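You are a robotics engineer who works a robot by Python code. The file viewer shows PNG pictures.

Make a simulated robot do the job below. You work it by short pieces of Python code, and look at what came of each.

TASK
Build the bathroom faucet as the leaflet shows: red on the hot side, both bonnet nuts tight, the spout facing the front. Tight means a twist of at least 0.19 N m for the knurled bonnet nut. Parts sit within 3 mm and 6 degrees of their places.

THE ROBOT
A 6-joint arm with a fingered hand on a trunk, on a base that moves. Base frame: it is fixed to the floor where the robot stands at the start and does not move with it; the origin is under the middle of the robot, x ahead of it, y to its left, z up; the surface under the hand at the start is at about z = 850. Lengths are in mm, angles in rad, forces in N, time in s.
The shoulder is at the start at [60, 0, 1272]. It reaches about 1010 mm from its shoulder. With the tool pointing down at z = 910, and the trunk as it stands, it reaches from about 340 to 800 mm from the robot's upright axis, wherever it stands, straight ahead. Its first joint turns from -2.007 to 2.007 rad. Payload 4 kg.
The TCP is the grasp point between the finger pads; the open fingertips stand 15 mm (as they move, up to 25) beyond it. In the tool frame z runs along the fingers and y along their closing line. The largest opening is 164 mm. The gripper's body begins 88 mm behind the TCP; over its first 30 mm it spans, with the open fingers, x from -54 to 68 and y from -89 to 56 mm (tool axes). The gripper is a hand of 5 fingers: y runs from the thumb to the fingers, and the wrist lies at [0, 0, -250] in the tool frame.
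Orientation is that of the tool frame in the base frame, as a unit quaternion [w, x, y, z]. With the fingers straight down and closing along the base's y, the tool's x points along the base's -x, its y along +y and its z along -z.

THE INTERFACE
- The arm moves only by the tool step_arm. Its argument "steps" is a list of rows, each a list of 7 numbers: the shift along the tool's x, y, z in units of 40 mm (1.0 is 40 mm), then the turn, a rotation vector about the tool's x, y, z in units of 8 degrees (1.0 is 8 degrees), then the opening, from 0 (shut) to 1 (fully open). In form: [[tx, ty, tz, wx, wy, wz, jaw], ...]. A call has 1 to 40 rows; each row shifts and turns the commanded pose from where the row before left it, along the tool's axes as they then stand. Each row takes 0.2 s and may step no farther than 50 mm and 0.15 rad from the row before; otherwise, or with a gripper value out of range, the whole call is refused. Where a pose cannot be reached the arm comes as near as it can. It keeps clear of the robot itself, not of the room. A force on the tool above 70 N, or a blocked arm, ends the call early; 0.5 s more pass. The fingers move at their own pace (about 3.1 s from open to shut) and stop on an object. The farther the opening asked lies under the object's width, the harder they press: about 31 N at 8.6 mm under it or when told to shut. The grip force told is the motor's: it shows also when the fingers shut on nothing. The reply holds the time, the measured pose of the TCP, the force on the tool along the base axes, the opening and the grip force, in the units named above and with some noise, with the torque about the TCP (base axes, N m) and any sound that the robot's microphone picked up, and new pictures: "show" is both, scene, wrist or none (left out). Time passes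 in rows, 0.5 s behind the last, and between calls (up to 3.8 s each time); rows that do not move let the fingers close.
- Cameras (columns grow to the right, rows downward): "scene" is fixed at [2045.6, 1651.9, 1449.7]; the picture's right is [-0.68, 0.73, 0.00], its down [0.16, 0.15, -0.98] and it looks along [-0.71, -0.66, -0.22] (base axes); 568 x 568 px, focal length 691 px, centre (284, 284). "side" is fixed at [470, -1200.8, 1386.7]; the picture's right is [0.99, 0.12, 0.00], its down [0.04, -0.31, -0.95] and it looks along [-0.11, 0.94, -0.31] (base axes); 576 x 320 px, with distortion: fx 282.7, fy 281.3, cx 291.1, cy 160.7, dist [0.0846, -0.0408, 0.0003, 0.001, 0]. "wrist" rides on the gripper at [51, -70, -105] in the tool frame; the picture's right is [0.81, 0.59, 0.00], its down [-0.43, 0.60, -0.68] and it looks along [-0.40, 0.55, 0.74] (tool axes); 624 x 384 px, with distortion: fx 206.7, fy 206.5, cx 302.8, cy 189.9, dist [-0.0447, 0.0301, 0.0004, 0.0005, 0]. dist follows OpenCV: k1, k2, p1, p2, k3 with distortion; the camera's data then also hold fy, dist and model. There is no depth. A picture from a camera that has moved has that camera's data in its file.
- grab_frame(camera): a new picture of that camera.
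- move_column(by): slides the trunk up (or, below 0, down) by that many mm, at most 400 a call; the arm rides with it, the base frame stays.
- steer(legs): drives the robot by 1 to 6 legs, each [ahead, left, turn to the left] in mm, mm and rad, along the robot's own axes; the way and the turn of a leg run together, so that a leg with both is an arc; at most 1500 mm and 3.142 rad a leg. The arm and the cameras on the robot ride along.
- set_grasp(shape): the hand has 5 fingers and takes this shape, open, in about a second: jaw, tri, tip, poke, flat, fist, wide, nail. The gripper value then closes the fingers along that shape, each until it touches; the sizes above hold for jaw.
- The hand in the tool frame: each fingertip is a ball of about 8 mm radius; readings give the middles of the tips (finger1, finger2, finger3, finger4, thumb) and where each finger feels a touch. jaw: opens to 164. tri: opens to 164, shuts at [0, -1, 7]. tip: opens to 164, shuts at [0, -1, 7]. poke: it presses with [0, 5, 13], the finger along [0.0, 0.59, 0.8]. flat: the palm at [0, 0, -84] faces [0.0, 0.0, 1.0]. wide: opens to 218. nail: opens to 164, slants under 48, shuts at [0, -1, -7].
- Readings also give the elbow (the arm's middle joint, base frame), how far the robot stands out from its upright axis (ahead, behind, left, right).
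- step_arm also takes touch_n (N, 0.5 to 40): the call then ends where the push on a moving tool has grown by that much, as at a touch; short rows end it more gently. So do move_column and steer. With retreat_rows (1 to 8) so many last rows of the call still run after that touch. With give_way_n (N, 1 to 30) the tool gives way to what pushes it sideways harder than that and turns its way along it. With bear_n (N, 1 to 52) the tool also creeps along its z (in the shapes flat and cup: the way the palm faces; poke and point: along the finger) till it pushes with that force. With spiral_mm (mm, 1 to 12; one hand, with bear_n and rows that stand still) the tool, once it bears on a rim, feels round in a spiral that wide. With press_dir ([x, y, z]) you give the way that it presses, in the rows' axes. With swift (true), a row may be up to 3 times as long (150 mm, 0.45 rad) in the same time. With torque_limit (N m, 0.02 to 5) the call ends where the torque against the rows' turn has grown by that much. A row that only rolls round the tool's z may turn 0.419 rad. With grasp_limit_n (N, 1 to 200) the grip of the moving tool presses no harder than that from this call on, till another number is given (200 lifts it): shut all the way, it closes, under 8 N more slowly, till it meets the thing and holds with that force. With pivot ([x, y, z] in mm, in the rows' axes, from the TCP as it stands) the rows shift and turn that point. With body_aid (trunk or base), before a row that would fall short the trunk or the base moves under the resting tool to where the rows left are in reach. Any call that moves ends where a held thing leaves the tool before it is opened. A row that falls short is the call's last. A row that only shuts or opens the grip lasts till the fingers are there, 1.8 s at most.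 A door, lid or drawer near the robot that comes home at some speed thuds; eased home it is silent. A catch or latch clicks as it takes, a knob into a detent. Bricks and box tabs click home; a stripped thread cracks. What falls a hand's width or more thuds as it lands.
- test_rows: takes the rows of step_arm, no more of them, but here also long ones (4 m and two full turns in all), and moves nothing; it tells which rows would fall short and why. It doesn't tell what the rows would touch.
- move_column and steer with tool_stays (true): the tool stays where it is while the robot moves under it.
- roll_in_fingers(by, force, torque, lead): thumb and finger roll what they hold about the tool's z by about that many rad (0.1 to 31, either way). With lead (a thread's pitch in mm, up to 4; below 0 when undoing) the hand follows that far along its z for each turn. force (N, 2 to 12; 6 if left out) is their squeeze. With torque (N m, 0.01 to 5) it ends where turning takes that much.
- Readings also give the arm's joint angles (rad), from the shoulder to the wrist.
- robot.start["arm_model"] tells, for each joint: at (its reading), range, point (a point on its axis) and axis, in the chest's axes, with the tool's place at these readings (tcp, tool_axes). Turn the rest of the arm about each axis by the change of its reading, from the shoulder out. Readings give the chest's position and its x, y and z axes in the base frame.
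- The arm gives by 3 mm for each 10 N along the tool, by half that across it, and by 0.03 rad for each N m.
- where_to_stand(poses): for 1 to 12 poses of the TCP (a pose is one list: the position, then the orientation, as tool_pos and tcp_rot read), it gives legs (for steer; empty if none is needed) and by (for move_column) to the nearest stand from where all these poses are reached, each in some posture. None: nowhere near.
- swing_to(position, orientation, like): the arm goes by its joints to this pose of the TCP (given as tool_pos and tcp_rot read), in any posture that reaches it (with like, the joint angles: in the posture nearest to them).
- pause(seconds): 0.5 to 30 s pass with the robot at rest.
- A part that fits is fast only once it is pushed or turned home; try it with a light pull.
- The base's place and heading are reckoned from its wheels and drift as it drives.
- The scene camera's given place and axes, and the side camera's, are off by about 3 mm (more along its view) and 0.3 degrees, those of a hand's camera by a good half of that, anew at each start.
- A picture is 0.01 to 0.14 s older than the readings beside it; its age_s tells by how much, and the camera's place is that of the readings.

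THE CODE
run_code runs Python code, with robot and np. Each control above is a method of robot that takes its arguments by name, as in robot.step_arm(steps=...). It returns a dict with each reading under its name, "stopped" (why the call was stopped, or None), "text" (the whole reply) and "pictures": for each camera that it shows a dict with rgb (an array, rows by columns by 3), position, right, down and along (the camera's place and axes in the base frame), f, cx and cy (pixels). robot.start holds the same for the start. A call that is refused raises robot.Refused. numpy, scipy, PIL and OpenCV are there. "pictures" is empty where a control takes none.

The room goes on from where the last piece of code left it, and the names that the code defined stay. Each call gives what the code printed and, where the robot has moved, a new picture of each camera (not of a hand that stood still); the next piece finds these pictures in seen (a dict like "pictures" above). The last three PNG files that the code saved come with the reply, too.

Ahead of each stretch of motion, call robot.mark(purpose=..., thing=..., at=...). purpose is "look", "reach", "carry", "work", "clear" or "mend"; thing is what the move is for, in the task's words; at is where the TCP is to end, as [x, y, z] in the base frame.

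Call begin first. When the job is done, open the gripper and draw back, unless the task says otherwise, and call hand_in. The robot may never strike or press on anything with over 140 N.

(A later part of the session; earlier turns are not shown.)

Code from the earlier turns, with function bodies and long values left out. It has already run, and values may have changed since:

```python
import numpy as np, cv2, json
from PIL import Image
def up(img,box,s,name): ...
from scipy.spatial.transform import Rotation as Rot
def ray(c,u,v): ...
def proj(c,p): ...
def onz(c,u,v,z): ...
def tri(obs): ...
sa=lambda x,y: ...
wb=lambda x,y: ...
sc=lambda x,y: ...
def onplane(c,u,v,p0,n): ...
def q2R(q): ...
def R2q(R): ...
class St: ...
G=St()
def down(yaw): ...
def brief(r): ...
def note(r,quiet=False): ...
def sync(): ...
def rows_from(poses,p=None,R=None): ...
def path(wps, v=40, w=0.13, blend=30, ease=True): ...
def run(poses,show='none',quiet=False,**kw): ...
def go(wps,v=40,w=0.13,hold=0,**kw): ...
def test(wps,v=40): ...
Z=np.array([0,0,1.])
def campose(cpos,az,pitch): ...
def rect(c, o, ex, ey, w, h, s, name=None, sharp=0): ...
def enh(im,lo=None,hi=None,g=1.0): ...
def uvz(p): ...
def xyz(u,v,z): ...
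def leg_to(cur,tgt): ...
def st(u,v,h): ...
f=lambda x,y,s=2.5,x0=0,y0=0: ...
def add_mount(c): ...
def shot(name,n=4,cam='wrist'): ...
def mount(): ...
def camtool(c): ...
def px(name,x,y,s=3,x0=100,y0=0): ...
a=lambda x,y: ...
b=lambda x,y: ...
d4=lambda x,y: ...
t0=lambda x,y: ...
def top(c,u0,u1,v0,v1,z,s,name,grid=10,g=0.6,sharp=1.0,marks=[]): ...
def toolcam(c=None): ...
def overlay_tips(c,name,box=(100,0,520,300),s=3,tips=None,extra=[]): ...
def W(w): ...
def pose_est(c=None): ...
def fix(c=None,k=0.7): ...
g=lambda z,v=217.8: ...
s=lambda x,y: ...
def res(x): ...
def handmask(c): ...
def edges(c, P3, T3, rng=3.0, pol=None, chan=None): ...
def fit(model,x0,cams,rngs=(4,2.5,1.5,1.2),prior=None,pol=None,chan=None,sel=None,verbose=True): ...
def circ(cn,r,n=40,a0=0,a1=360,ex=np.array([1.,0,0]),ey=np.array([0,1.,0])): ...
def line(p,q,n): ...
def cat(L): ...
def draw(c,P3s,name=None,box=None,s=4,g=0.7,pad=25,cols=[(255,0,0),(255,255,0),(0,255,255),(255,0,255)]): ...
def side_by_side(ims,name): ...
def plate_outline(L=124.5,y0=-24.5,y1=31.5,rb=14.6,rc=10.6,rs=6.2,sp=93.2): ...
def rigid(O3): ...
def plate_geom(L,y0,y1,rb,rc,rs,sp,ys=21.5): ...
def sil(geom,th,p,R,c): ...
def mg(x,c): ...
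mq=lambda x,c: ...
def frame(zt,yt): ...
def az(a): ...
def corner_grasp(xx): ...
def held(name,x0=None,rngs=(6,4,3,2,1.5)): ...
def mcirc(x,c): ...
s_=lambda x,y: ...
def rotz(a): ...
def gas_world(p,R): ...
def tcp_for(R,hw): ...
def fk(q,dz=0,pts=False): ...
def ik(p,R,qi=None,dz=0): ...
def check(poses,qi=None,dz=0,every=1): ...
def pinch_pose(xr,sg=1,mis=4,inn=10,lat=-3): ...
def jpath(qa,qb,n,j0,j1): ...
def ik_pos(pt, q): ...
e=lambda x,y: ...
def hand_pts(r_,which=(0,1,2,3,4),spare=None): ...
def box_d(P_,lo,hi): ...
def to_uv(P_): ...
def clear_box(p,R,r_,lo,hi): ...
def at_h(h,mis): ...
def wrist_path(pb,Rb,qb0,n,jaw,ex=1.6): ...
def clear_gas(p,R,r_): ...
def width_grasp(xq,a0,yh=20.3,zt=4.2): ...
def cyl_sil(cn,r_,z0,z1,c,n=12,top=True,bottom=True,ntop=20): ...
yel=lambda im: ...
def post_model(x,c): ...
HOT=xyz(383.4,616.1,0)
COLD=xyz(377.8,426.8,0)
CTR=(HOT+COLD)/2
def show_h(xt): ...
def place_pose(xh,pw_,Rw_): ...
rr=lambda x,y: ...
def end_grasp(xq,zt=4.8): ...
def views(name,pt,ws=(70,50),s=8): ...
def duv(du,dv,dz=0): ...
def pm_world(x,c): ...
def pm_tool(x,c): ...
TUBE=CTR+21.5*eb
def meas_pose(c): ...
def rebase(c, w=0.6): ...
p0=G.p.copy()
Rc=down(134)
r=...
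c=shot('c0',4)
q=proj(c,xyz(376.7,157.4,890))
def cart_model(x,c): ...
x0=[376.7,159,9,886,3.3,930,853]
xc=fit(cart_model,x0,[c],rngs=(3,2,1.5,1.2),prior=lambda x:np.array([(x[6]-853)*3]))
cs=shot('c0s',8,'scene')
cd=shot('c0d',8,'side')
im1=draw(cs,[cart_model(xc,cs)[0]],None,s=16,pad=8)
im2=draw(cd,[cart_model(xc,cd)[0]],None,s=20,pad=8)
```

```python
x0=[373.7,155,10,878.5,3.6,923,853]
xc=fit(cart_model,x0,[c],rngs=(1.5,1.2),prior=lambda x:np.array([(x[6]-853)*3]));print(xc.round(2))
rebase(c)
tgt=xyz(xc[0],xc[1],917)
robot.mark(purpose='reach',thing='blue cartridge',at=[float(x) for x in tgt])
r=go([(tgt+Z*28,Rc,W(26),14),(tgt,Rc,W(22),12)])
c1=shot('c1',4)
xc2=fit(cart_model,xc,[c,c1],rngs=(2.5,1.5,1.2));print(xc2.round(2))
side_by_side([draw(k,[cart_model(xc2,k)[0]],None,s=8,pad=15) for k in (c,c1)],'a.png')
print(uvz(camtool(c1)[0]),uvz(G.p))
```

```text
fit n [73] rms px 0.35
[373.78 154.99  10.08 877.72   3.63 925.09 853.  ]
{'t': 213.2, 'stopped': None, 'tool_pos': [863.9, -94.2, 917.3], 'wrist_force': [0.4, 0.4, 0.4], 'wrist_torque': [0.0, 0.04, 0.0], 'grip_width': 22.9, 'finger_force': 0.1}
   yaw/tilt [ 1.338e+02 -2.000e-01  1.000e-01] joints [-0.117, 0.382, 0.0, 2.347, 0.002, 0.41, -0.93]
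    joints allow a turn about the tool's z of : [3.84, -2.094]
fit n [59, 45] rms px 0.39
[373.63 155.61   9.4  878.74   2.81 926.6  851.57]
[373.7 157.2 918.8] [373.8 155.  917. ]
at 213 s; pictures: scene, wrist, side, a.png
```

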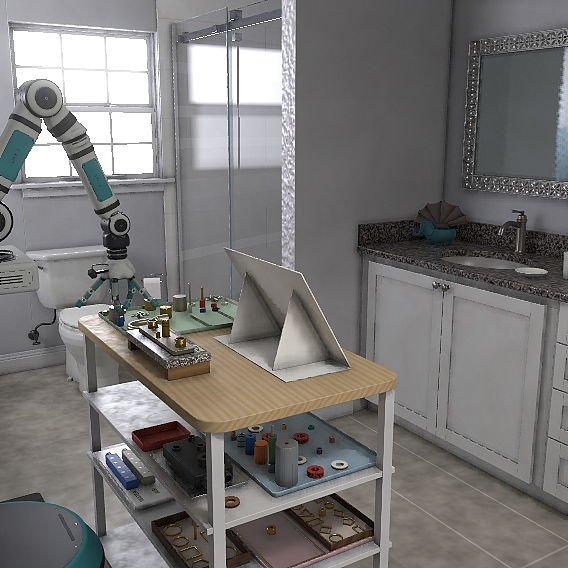

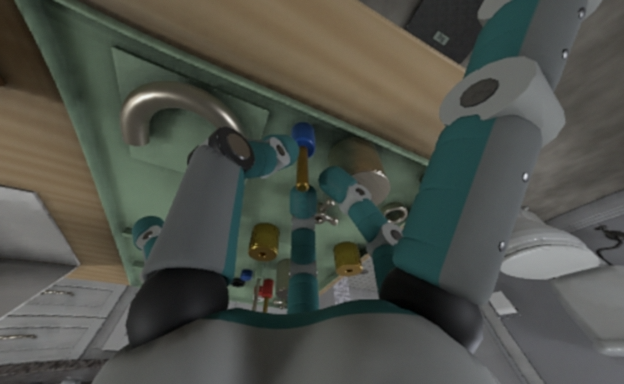

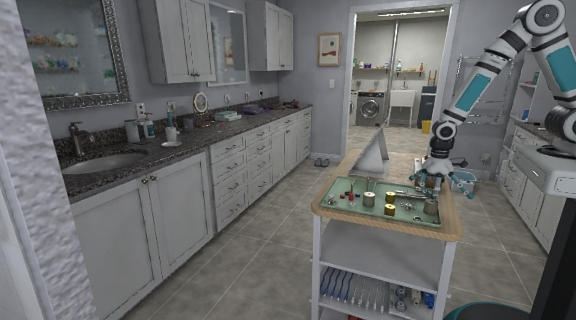

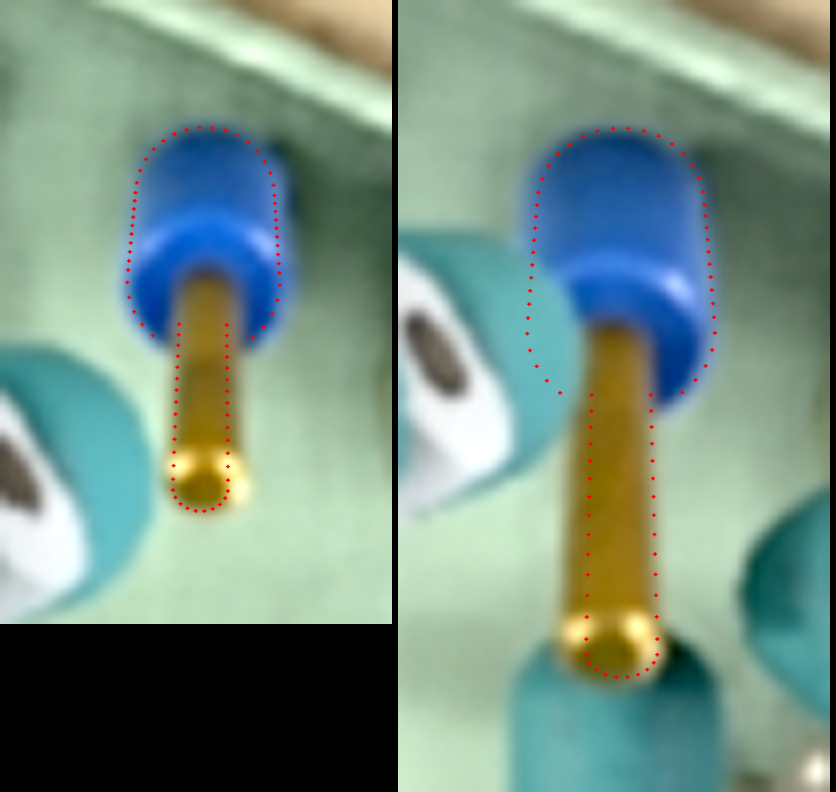

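```python
def flipcam(c):
    # the hand camera in a frame with the TCP as origin, x=tool x, y=-tool y, z=-tool z (so z is up)
    t=toolcam(c);F=np.array([1,-1,-1.]);d=dict(t)
    for k in('position','right','down','along'): d[k]=np.array(t[k])*F
    d['hm']=handmask(c);return d
def cart_t(x,c,tilt=True):
    cn=np.array([x[0],x[1],0]);z0=x[2]
    A=cyl_sil(cn,x[3],z0,z0+25.3,c,n=10,ntop=16);B=cyl_sil(cn,x[4],z0+35,z0+72.7,c,n=14,bottom=False,ntop=10)
    keep=np.ones(len(A[0]),bool);keep[25:31]=False
    P_,T_=cat([(A[0][keep],A[1][keep]),B])
    if len(x)>5: P_=P_+np.outer(P_[:,2]+7,[x[5],x[6],0])
    return P_,T_
for k,zt in((c,968.2),(c1,917.6)):
    f_=flipcam(k)
    xt=fit(cart_t,[0,0,853-zt,10,3.6],[f_],rngs=(2.5,1.5,1.2));print(xt.round(2))
    xt=fit(cart_t,[0,0,853-zt,10,3.6],[f_],rngs=(2.5,1.5,1.2),prior=lambda x:np.array([(x[2]-853+zt)*3]));print(xt.round(2))
draw(f_,[cart_t(xt,f_)[0]],'a.png',s=8,pad=15)
```

```text
fit n [71] rms px 0.34
[  -1.56   -1.8  -116.57   10.15    3.63]
fit n [73] rms px 0.36
[  -1.17   -1.2  -115.21    9.96    3.58]
fit n [57] rms px 0.3
[ -5.35  -7.98 -81.78  11.54   4.14]
fit n [48] rms px 0.31
[ -0.11  -0.83 -64.6   10.49   3.73]
at 213 s; pictures: a.png
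```

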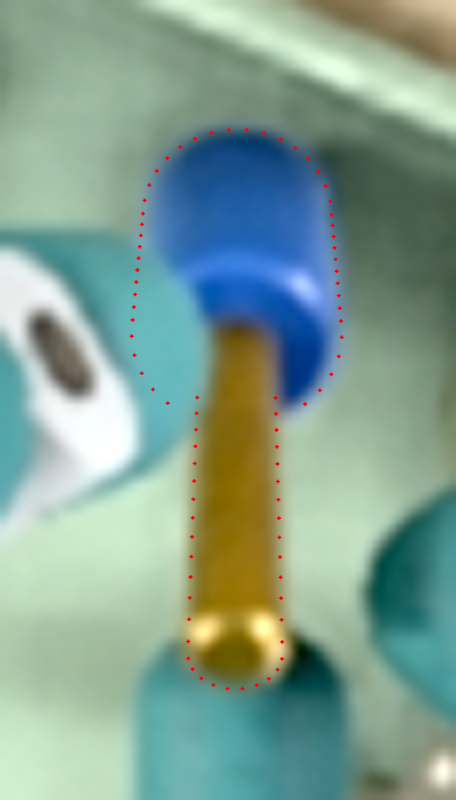

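```python
p0=G.p.copy()
r=run([(p0,G.R,0)]*3,grasp_limit_n=12)
print(r['fingertips'],r.get('touch'))
robot.mark(purpose='carry',thing='blue cartridge',at=[float(x) for x in COLD+Z*975])
r=go([(p0+Z*30,G.R,0,12)])
print(r['fingertips'],r.get('touch'))
c2=shot('c2',4);f_=flipcam(c2)
xt=fit(cart_t,[0,0,-64.6,10.3,3.7,0,0],[f_],rngs=(4,2.5,1.5,1.2),prior=lambda x:np.array([(x[2]+64.6)*3,(x[3]-10.4)*3]));print(xt.round(3))
draw(f_,[cart_t(xt,f_)[0]],'a.png',s=8,pad=25)
```

```text
{'t': 215.3, 'stopped': None, 'tool_pos': [863.9, -94.3, 917.3], 'wrist_force': [-0.6, 0.5, -0.3], 'wrist_torque': [-0.02, 0.0, 0.01], 'grip_width': 3.1, 'finger_force': 9.6}
   yaw/tilt [ 1.338e+02 -2.000e-01 -1.000e-01] joints [-0.117, 0.382, 0.0, 2.347, 0.002, 0.41, -0.93]
    mean force : [-0.09, 0.12, 0.2]
    touch : [None, [2.1, 2.5, 6.8], [-3.7, 3.1, 6.2], None, [0.1, -3.0, 6.4]]
    joints allow a turn about the tool's z of : [3.84, -2.094]
[[95.4, -30.9, 1.8], [5.3, 8.2, 6.7], [-6.3, 7.9, 6.9], [-100.1, -32.9, -0.2], [0.7, -10.0, 6.0]] [None, [2.1, 2.5, 6.8], [-3.7, 3.1, 6.2], None, [0.1, -3.0, 6.4]]
{'t': 216.5, 'stopped': None, 'tool_pos': [864.8, -95.9, 947.2], 'wrist_force': [0.6, -0.9, 0.5], 'wrist_torque': [-0.02, 0.01, -0.01], 'grip_width': 3.1, 'finger_force': 11.6}
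   yaw/tilt [ 1.338e+02 -2.000e-01  1.000e-01] joints [-0.119, 0.295, 0.0, 2.358, 0.002, 0.485, -0.929]
    touch : [None, [1.2, 3.4, 6.6], [-3.3, 3.3, 6.6], None, [-0.1, -4.2, 6.2]]
    joints allow a turn about the tool's z of : [3.84, -2.094]
[[89.4, -28.7, 5.3], [5.0, 7.3, 7.1], [-6.8, 7.2, 5.7], [-100.1, -32.9, -0.2], [0.7, -10.0, 6.0]] [None, [1.2, 3.4, 6.6], [-3.3, 3.3, 6.6], None, [-0.1, -4.2, 6.2]]
fit n [34] rms px 0.34
[  1.982   3.822 -64.596  10.451   5.22    0.09    0.12 ]
at 216 s; pictures: scene, wrist, side, a.png
```

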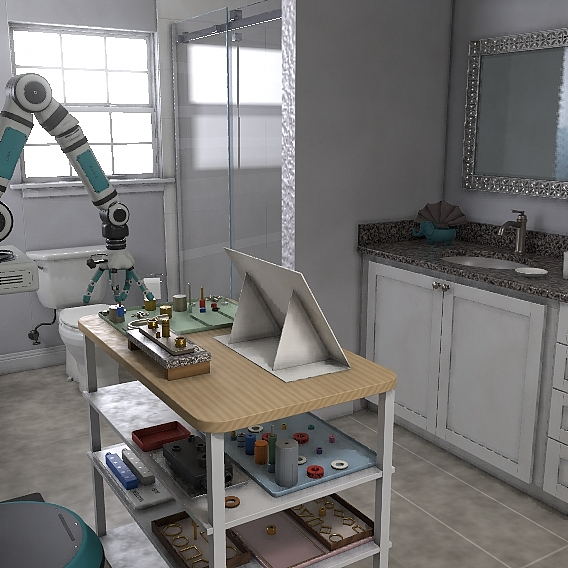

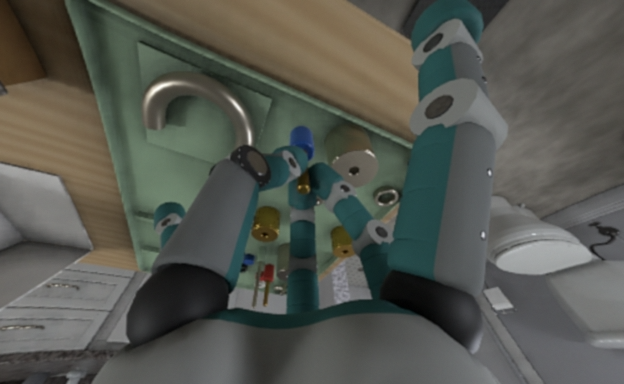

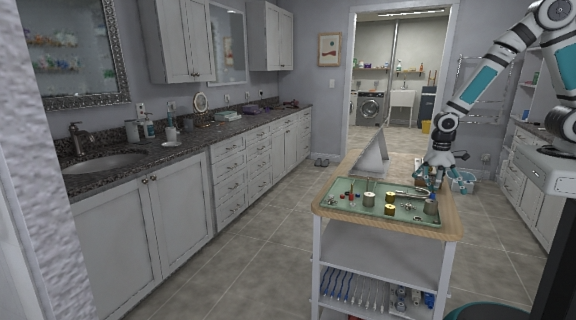

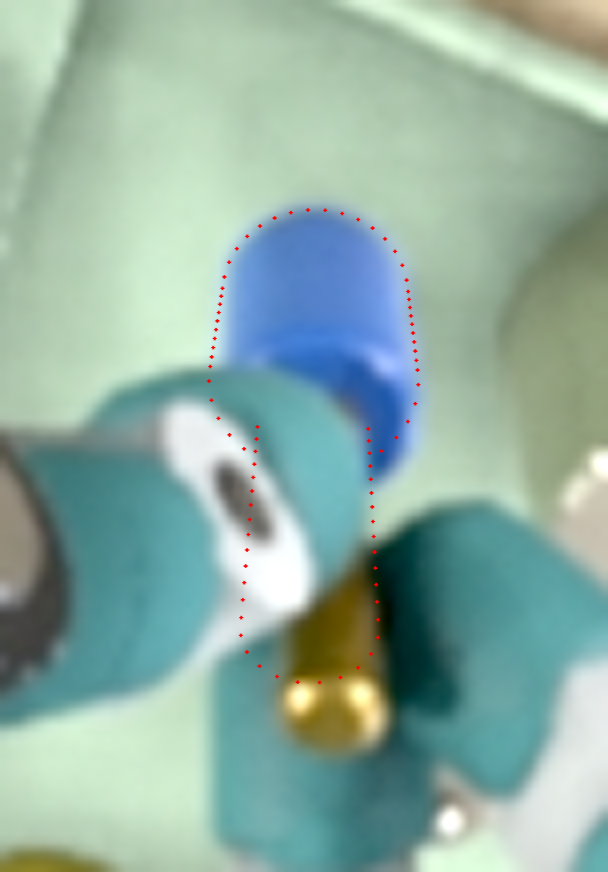

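```python
bx=(275,115,335,205)
def crop(c,bx,s=10,g=0.6,grid=5):
    x0,y0,x1,y1=bx
    im=np.ascontiguousarray(cv2.resize(enh(c['rgbf'][y0:y1,x0:x1],g=g),None,fx=s,fy=s,interpolation=cv2.INTER_CUBIC));ov=im.copy()
    for x in range((x0//grid+1)*grid,x1,grid):
        X=int((x-x0+.5)*s-.5);cv2.line(ov,(X,0),(X,im.shape[0]),(255,255,0),1)
        if x%(2*grid)==0: cv2.putText(im,str(x),(X+2,12),0,0.4,(255,0,0),1)
    for y in range((y0//grid+1)*grid,y1,grid):
        Y=int((y-y0+.5)*s-.5);cv2.line(ov,(0,Y),(im.shape[1],Y),(255,255,0),1)
        if y%(2*grid)==0: cv2.putText(im,str(y),(2,Y-2),0,0.4,(255,0,0),1)
    return cv2.addWeighted(im,0.8,ov,0.2,0)
side_by_side([crop(c1,bx),crop(c2,bx)],'a.png')
```

```text
at 216 s; pictures: a.png
```

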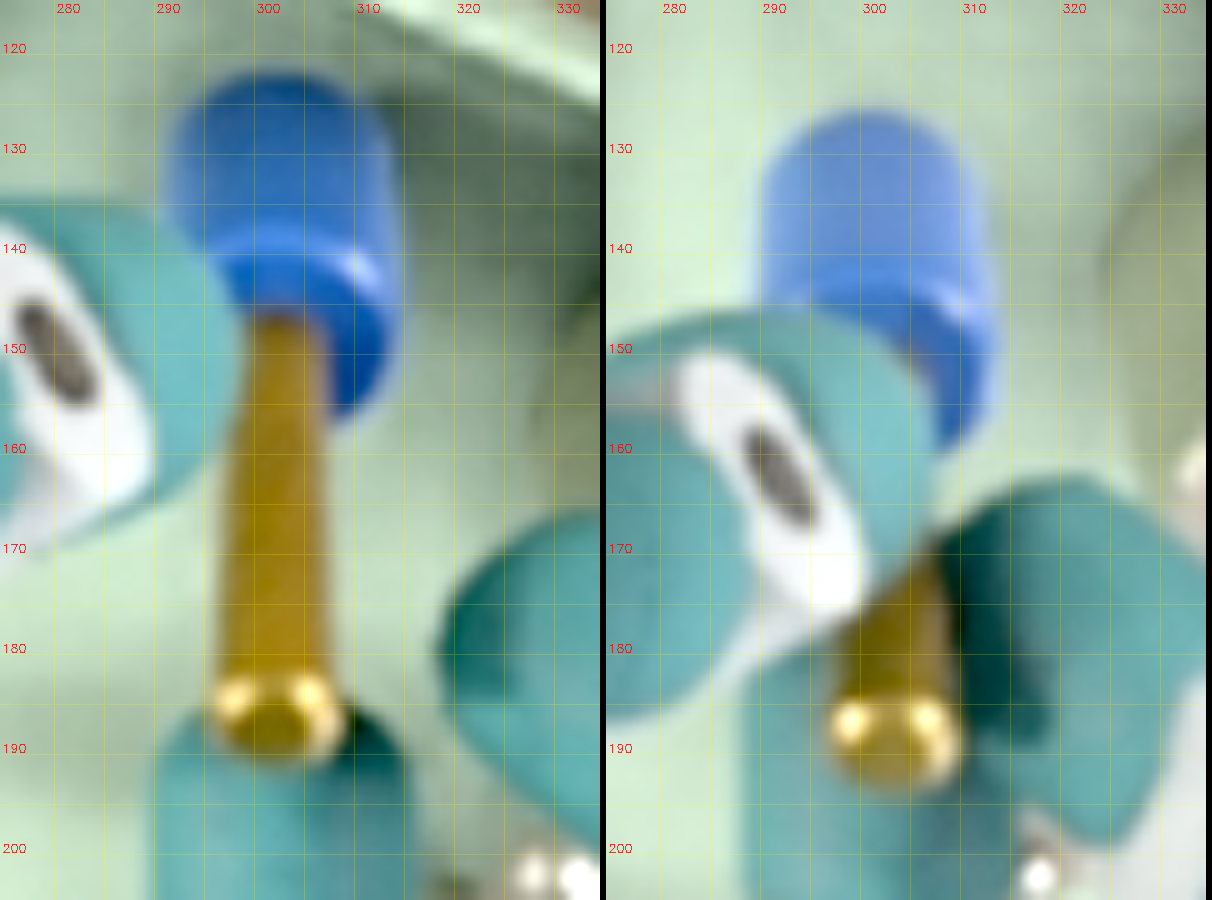

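```python
def upright(axis_t,yaw):
    # tool orientation (about this yaw) in which the tool-frame direction axis_t points straight down
    a_=np.array(axis_t,float);a_/=np.linalg.norm(a_);v_=np.cross(a_,[0,0,1.]);s_=np.linalg.norm(v_)
    Rr=Rot.from_rotvec(v_/s_*np.arcsin(s_)) if s_>1e-9 else Rot.identity()
    return down(yaw)*Rr
bot=np.array([-2.2,2.4,62.5]);axt=bot-np.array([-0.3,0,6.5])
Rt=upright(axt,134);print(Rt.apply(axt/np.linalg.norm(axt)))
COLD=xyz(378.3,426.5,0)
pt=COLD+Z*942.5-Rt.apply(bot);print(uvz(pt))
G.p=0.5*(G.p+np.array(G.last['tool_pos']))
r=go([(G.p+duv(0,15,40),G.R,0,25),(pt+duv(0,-50,10),Rt,0,40),(pt,Rt,0,20)])
c3,cs=views('c3',xyz(378,427,960),ws=(35,30),s=14)
side_by_side([crop(c2,(270,95,335,205),8),crop(c3,(270,95,335,205),8)],'a.png')
print(uvz(camtool(c3)[0]),uvz(np.array(r['tool_pos'])),uvz(G.p))
```

```text
[-5.76425399e-18 -4.71272891e-18 -1.00000000e+00]
[ 378.2  426.2 1005.1]
{'t': 219.2, 'stopped': None, 'tool_pos': [935.2, 165.5, 1004.5], 'wrist_force': [0.0, -0.3, 0.4], 'wrist_torque': [-0.02, 0.0, 0.03], 'grip_width': 3.3, 'finger_force': 11.6}
   yaw/tilt [133.8   1.7  -2.4] joints [0.531, 0.307, 0.0, 2.121, -0.063, 0.745, -1.529]
    touch : [None, [1.7, 2.7, 6.7], [-3.8, 3.1, 7.3], None, [-0.3, -4.2, 6.3]]
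    joints allow a turn about the tool's z of : [4.538, -1.396]
[ 377.8  427.6 1003.8] [ 378.4  427.2 1004.5] [ 378.2  426.2 1005.1]
at 219 s; pictures: scene, wrist, side, b.png, a.png
```

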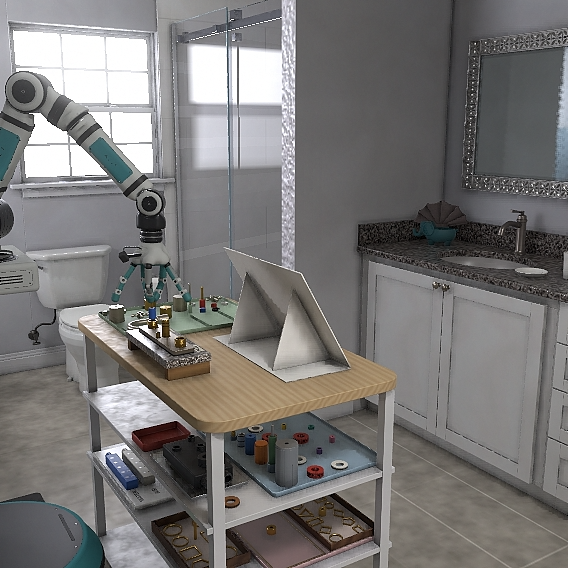

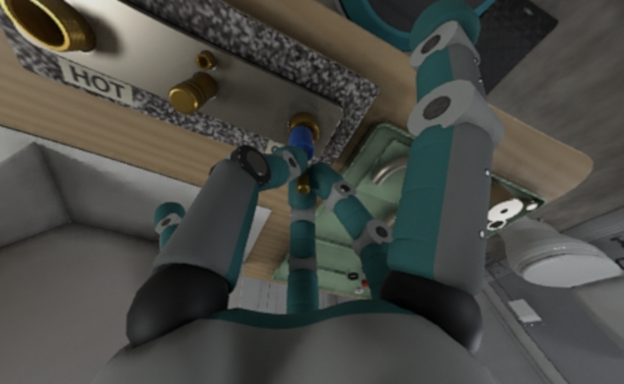

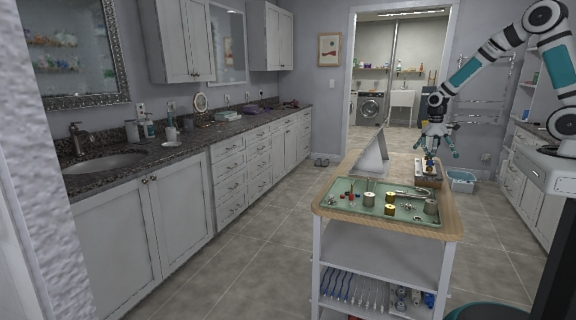

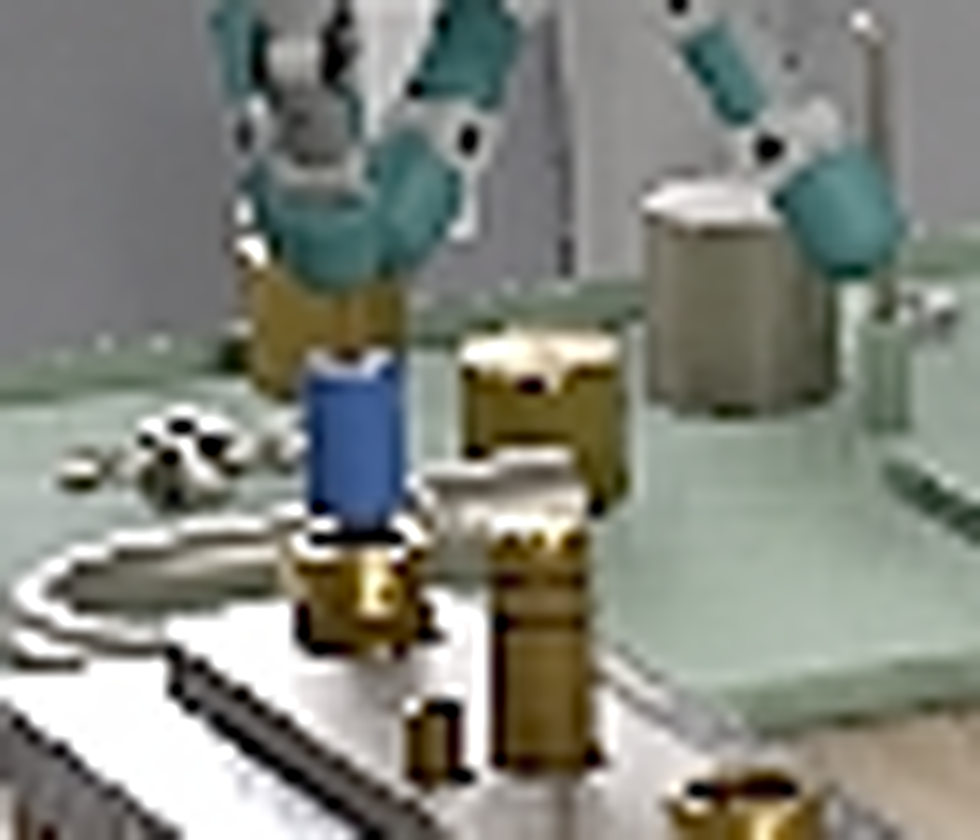

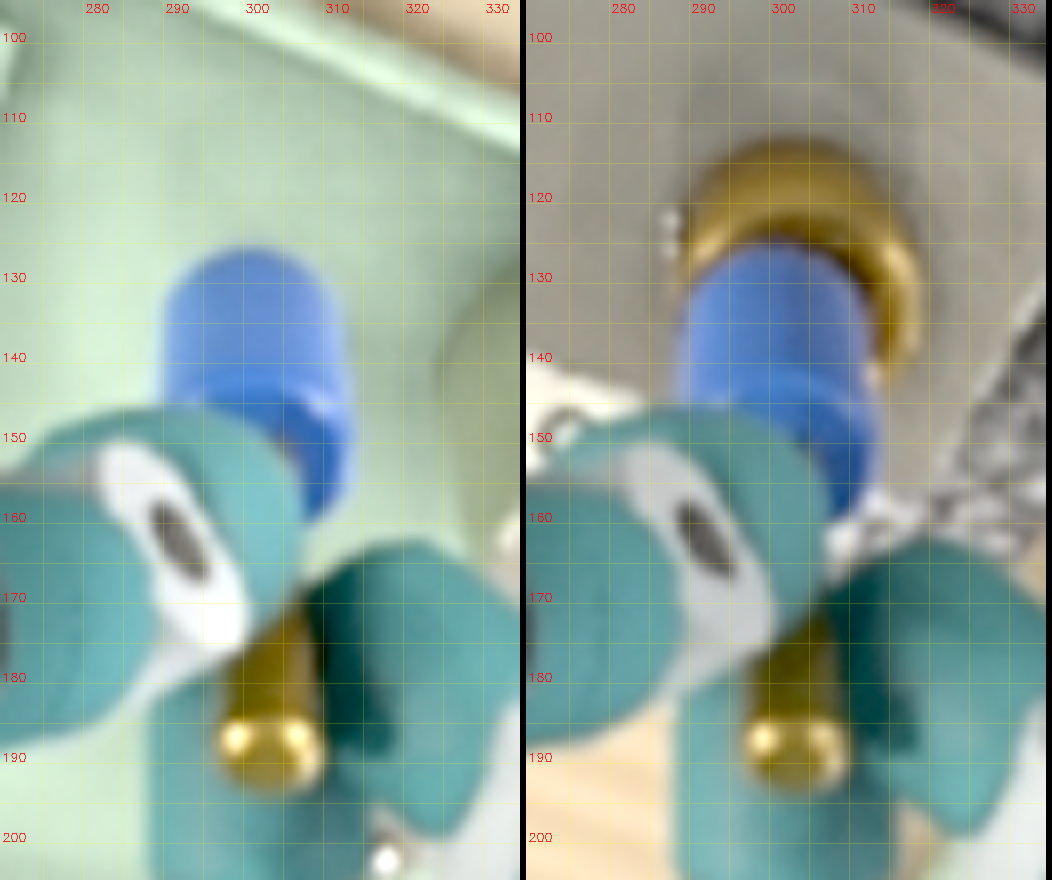

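```python
c3=shot('c3',8)
blu=lambda im:(np.sqrt(im[...,2]+4)-np.sqrt(im[...,0]+4))*25
def valve_m(x,c):
    cn=xyz(x[0],x[1],0);d=c['position'][:2]-cn[:2];a0=np.degrees(np.arctan2(d[1],d[0]))
    return circ(cn+Z*914.5,x[2],16,a0-75,a0+75)
xv=fit(valve_m,[378.3,426.5,13.2],[c3],rngs=(2.5,1.5),chan=yel);print('valve',xv.round(2))
def cb_m(x,c):
    cn=xyz(x[0],x[1],0);d=c['position'][:2]-cn[:2];a0=np.degrees(np.arctan2(d[1],d[0]))
    A=cyl_sil(cn,x[2],zb+1,zb+12,c,n=6,top=False,ntop=16)
    return A
zb=camtool(c3)[0][2]-62.5
xb=fit(cb_m,[377.3,428.5,10.2],[c3],rngs=(2.5,1.5),chan=blu);print('cart',xb.round(2),zb)
mods=[cb_m(xb,c3)[0],valve_m(xv,c3)[0],circ(xyz(xv[0],xv[1],936.7),10.6,50)[0],circ(xyz(xv[0],xv[1],936),13.2,50)[0]]
draw(c3,mods,'a.png',s=14,pad=8)
# also the other posts seen in this picture
mods=[cyl_sil(HOT,13.2,914.5,936.7,c3)[0],cyl_sil(CTR,9.2,914.5,961.5,c3)[0],cyl_sil(TUBE,5.2,914.5,930,c3)[0]]
draw(c3,mods,'b.png',box=(0,0,240,130),s=5)
cs=shot('c3s',12,'scene')
Image.fromarray(crop(cs,(140,300,168,335),28,grid=2)).save('c.png')
```

```text
fit n [16] rms px 0.33
valve [378.52 426.97  12.3 ]
fit n [28] rms px 0.19
cart [378.63 428.46  10.44] 941.3031903201377
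at 219 s; pictures: a.png, b.png, c.png
```

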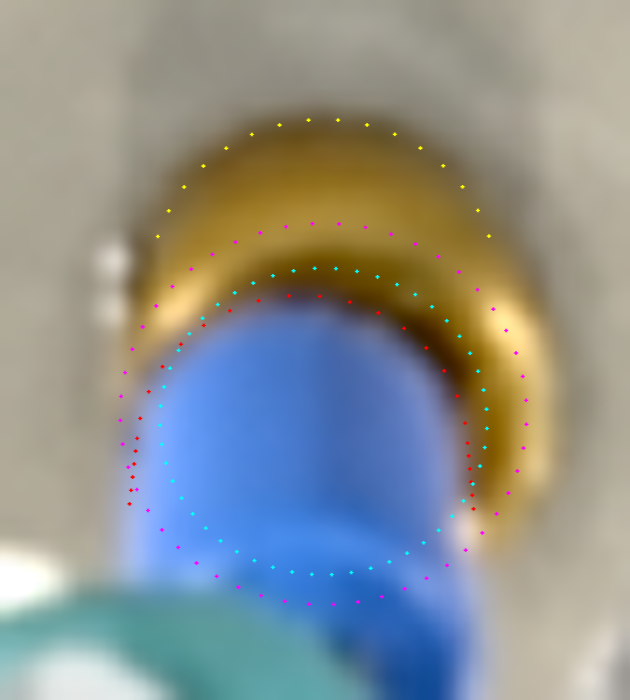

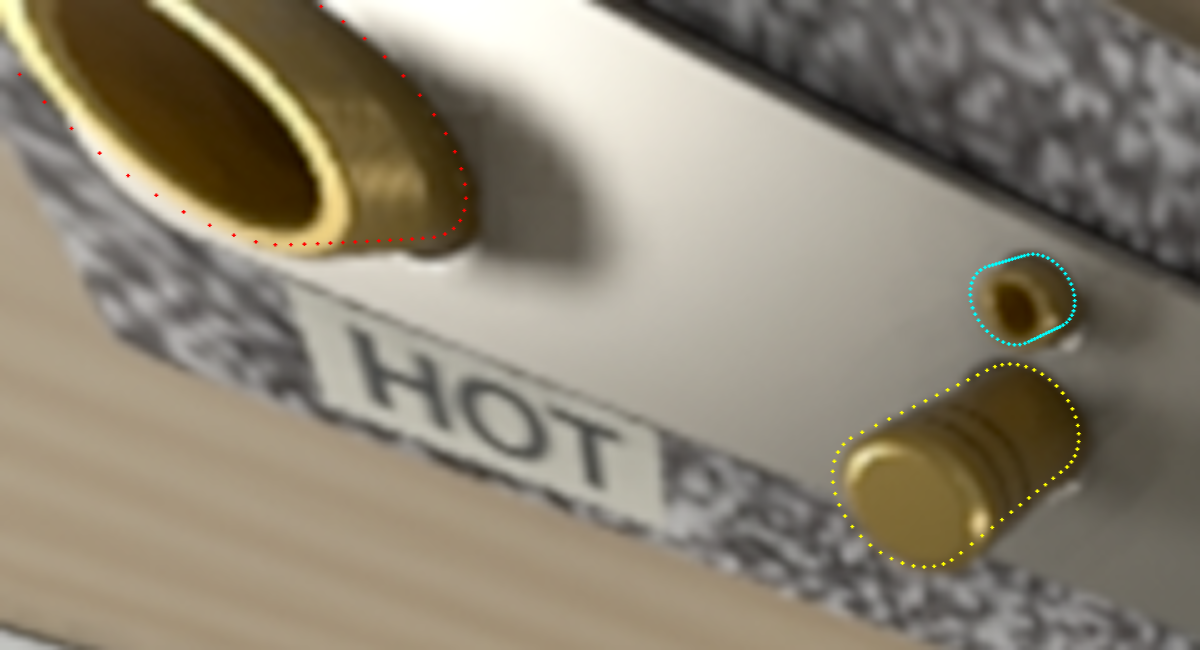

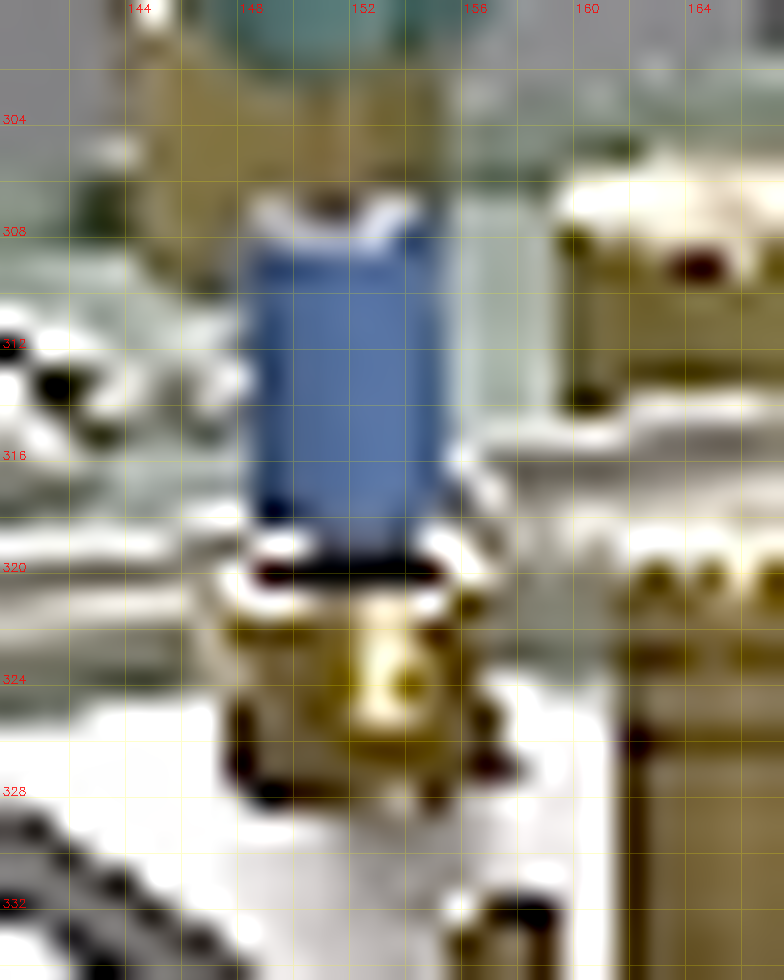

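```python
p0=G.p+duv(-0.3,-2.0,0)
robot.mark(purpose='carry',thing='blue cartridge',at=[float(x) for x in p0-Z*30])
r=go([(p0-Z*1.5,G.R,0,2),(p0-Z*10,G.R,0,2.5),(p0-Z*36,G.R,0,4)],touch_n=3)
c4,cs=views('c4',xyz(378,427,960),ws=(35,30),s=14)
side_by_side([crop(c3,(270,95,335,205),8),crop(c4,(270,95,335,205),8)],'a.png')
print(uvz(camtool(c4)[0]),uvz(np.array(r['tool_pos'])),uvz(G.p))
```

```text
{'t': 222.1, 'stopped': "stopped in row 12: the force on the tool changed by as much as was asked; the commanded pose now lies on the row's line, as far along as the tool got", 'tool_pos': [934.6, 163.9, 979.7], 'wrist_force': [-0.6, 0.6, 0.2], 'wrist_torque': [0.0, 0.04, -0.01], 'grip_width': 3.9, 'finger_force': 11.9}
   yaw/tilt [133.8   1.7  -2.5] joints [0.527, 0.356, 0.0, 2.129, -0.066, 0.686, -1.52]
    touch : [None, [3.1, 2.2, 6.8], [-2.8, 1.7, 6.3], None, [0.5, -3.6, 6.7]]
    joints allow a turn about the tool's z of : [4.538, -1.396]
    stopped in row 12 : the force on the tool changed by as much as was asked; the commanded pose now lies on the row's line, as far along as the tool got
[379.  426.4 981.2] [378.2 425.5 979.7] [378.2 425.5 979.7]
at 222 s; pictures: scene, wrist, side, b.png, a.png
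```

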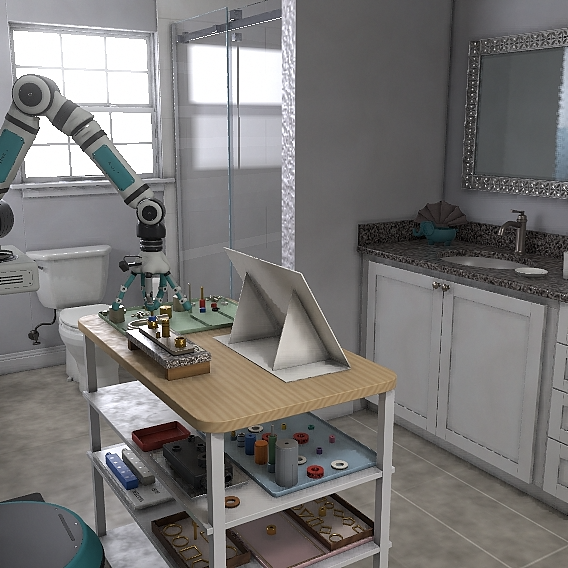

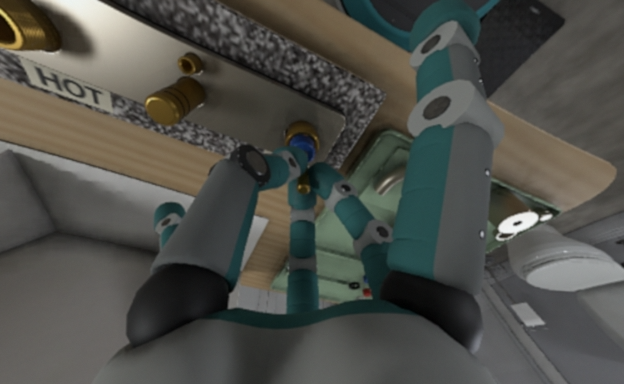

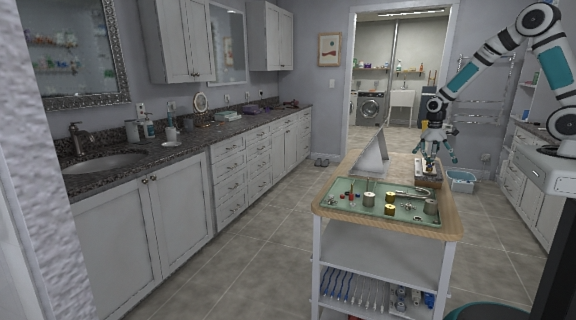

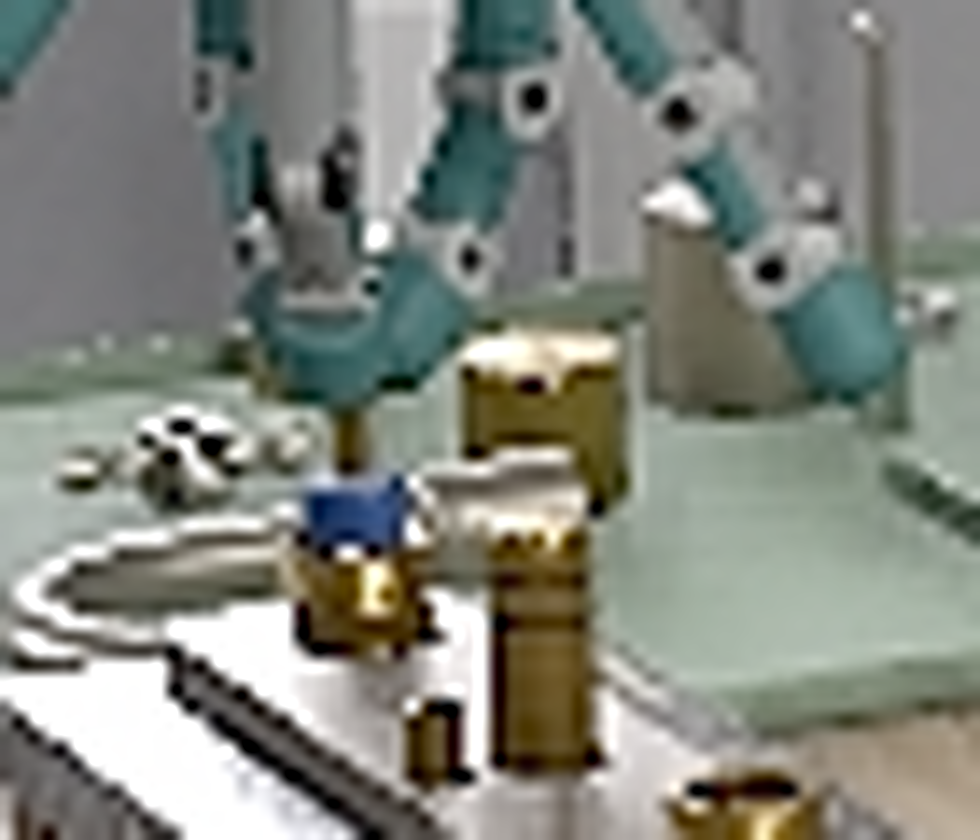

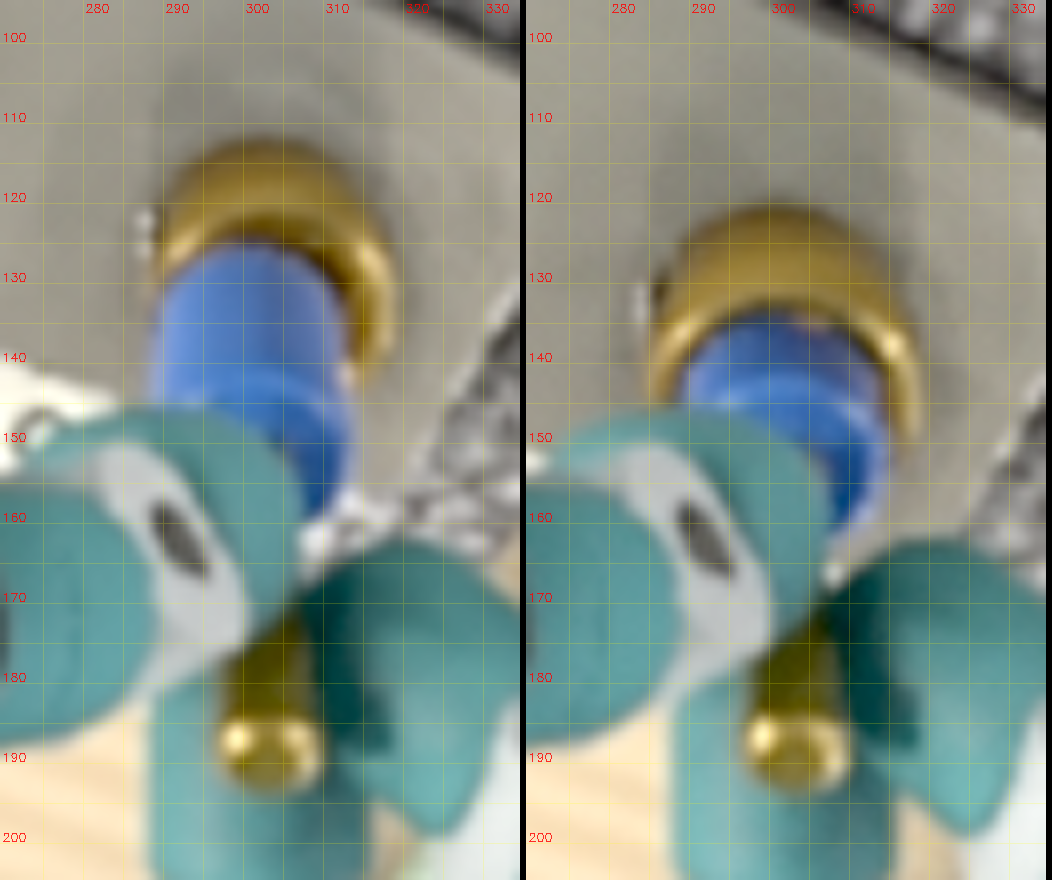

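```python
print(list(G.pics.keys()))
import os
print([f for f in os.listdir('.') if f.endswith('.png')])
```

```text
['way1', 'leaf1', 'leaf2', 'drive3', 'drive4', 't0', 't1', 't2', 's_t2', 'd_t2', 'g1', 'g2', 'g3', 'g4', 'g5', 'g6', 'g7', 'g8', 'g9', 'g10', 'g11', 'st1', 's_drop', 'd_drop', 'q1', 'q2', 'q3', 'q4', 'd_q4', 'q5', 'q6', 'q7', 's_q7', 'r1', 's_r1', 'r2', 's_r2', 'r3', 's_r3', 'r4', 's_r4', 'r5', 's_r5', 's_r6', 'r6', 's_r7', 'r8', 'r9', 'r10', 'r11', 's_r11', 'p1', 'm1', 's_m1', 'm2', 'm3', 'm4', 's_m4', 'm5', 's_m5', 'n0', 'n0s', 'n0d', 'n1', 'n1s', 'n2', 'n2s', 'n3', 'n3s', 'n4', 'n4s', 'n5', 'n5s', 'n6', 'n6s', 'n7', 'n7s', 'n8', 'n8s', 'p0', 'p0s', 'p1s', 'p2', 'p2s', 'p3', 'p4', 'p4s', 'p5', 'p5s', 'p6', 'p6s', 'p7', 'p7s', 'c0', 'c0s', 'c0d', 'c1', 'c2', 'c3', 'c3s', 'c4', 'c4s']
['a1.png', 'a.png', 'c.png', 'b.png']
at 222 s; pictures: none, as the robot has not moved
```

```python
for nm,fn in(('leaf1','a.png'),('leaf2','b.png')):
    k=G.pics[nm]
    up(enh(k.get('rgbf',k['rgb']),g=1.0),(0,0,624,384),2,fn)
```

```text
at 222 s; pictures: a.png, b.png
```

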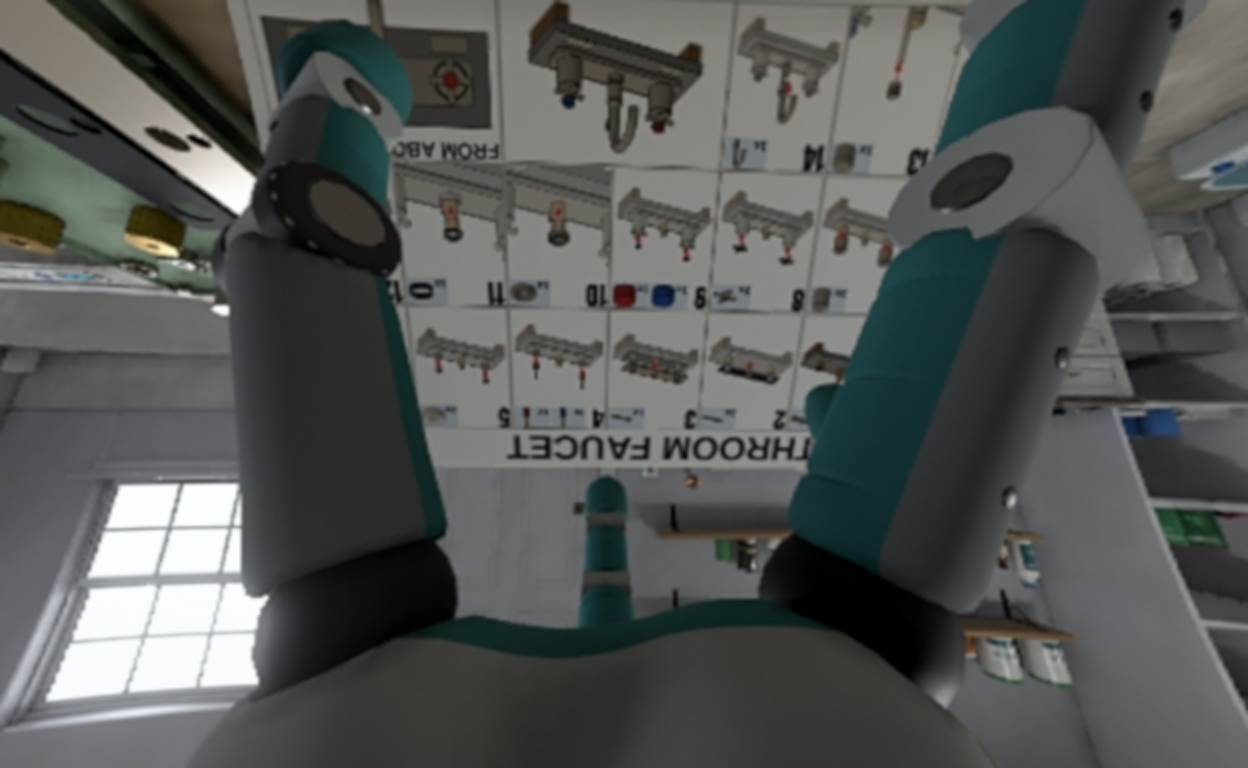

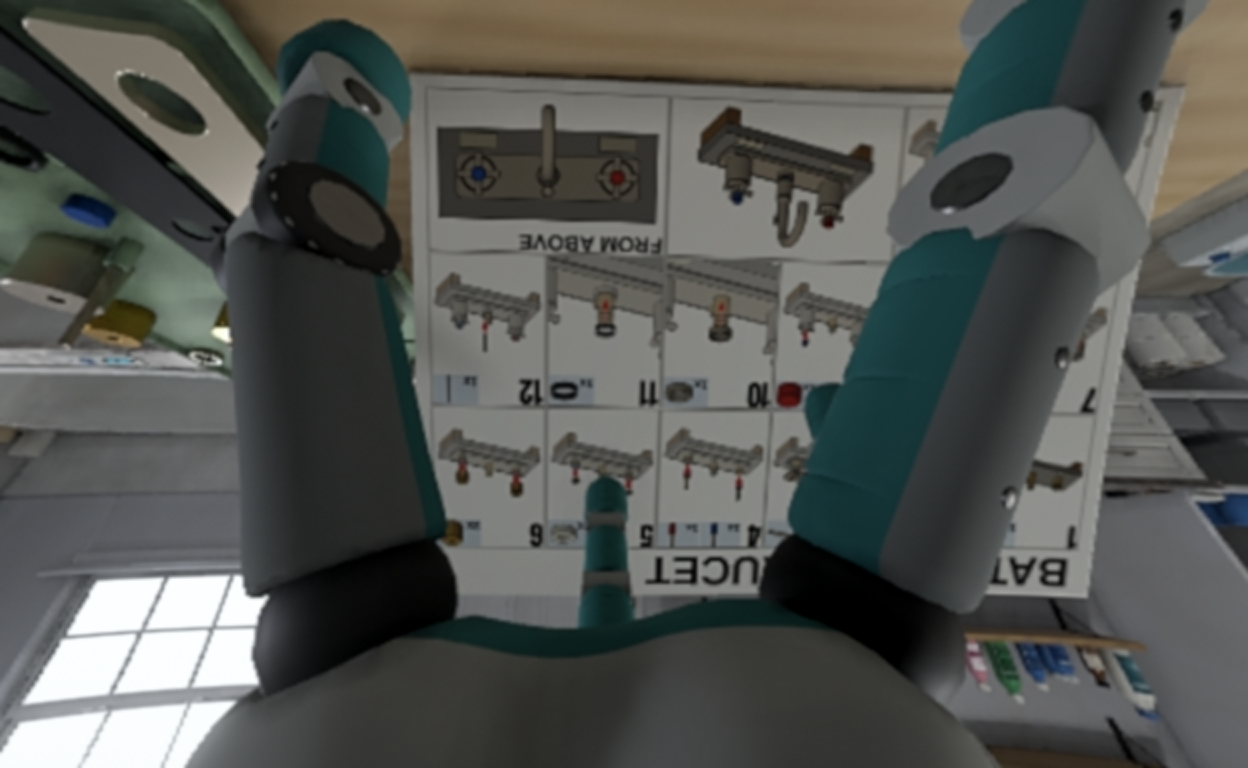

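```python
p0=G.p.copy()
robot.mark(purpose='work',thing='blue cartridge',at=[float(x) for x in p0-Z*3])
r=run([(p0,G.R,0)]*6,bear_n=10)
sync()
c5,cs=views('c5',xyz(378,427,960),ws=(35,30),s=14)
side_by_side([crop(c4,(270,95,335,205),8),crop(c5,(270,95,335,205),8)],'a.png')
print(uvz(camtool(c5)[0]),uvz(np.array(r['tool_pos'])),uvz(G.p)); print(r['text'])
```

```text
{'t': 223.4, 'stopped': None, 'tool_pos': [934.5, 163.8, 979.4], 'wrist_force': [0.6, 1.1, 8.8], 'wrist_torque': [0.01, 0.02, 0.0], 'grip_width': 4.0, 'finger_force': 12.1}
   yaw/tilt [133.8   1.6  -2.4] joints [0.525, 0.361, 0.0, 2.129, -0.068, 0.681, -1.517]
    mean force : [-0.3, 0.53, 7.94]
    touch : [None, [3.4, 2.2, 5.8], [-2.4, 2.1, 5.8], None, [-0.6, -4.6, 6.3]]
    joints allow a turn about the tool's z of : [4.538, -1.396]
[378.5 425.1 977.7] [378.1 425.4 979.4] [378.1 425.4 979.4]
t: 223.4
tool_pos: [934.5, 163.8, 979.4]
tcp_rot: [-0.014, 0.92, -0.392, 0.021]
wrist_force: [0.6, 1.1, 8.8]
mean force: [-0.3, 0.53, 7.94]
wrist_torque: [0.01, 0.02, 0.0]
grip_width: 4.0
finger_force: 12.1
shape: tri
fingertips: [[89.4, -28.7, 5.3], [6.5, 7.5, 6.4], [-6.8, 7.2, 5.7], [-100.1, -32.9, -0.2], [0.7, -10.0, 6.0]]
touch: [-, [3.4, 2.2, 5.8], [-2.4, 2.1, 5.8], -, [-0.6, -4.6, 6.3]]
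joint angles: [0.525, 0.361, 0.0, 2.129, -0.068, 0.681, -1.517]
elbow: [1115.1, -34.1, 1526.9]
joints allow a turn about the tool's z of: [4.538, -1.396]
trunk travel left (down, up): [-739.0, 251.0]
robot x, y, heading: [1282.1, -168.7, 2.862]
stands out: [511.0, 312.0, 319.0, 317.0]
chest position: [1281.4, -169.0, 1208.9]
chest axes: [[-0.9612, 0.2758, -0.0006], [-0.2758, -0.9612, -0.0002], [-0.0006, 0.0, 1.0]]
at 223 s; pictures: scene, wrist, side, b.png, a.png
```

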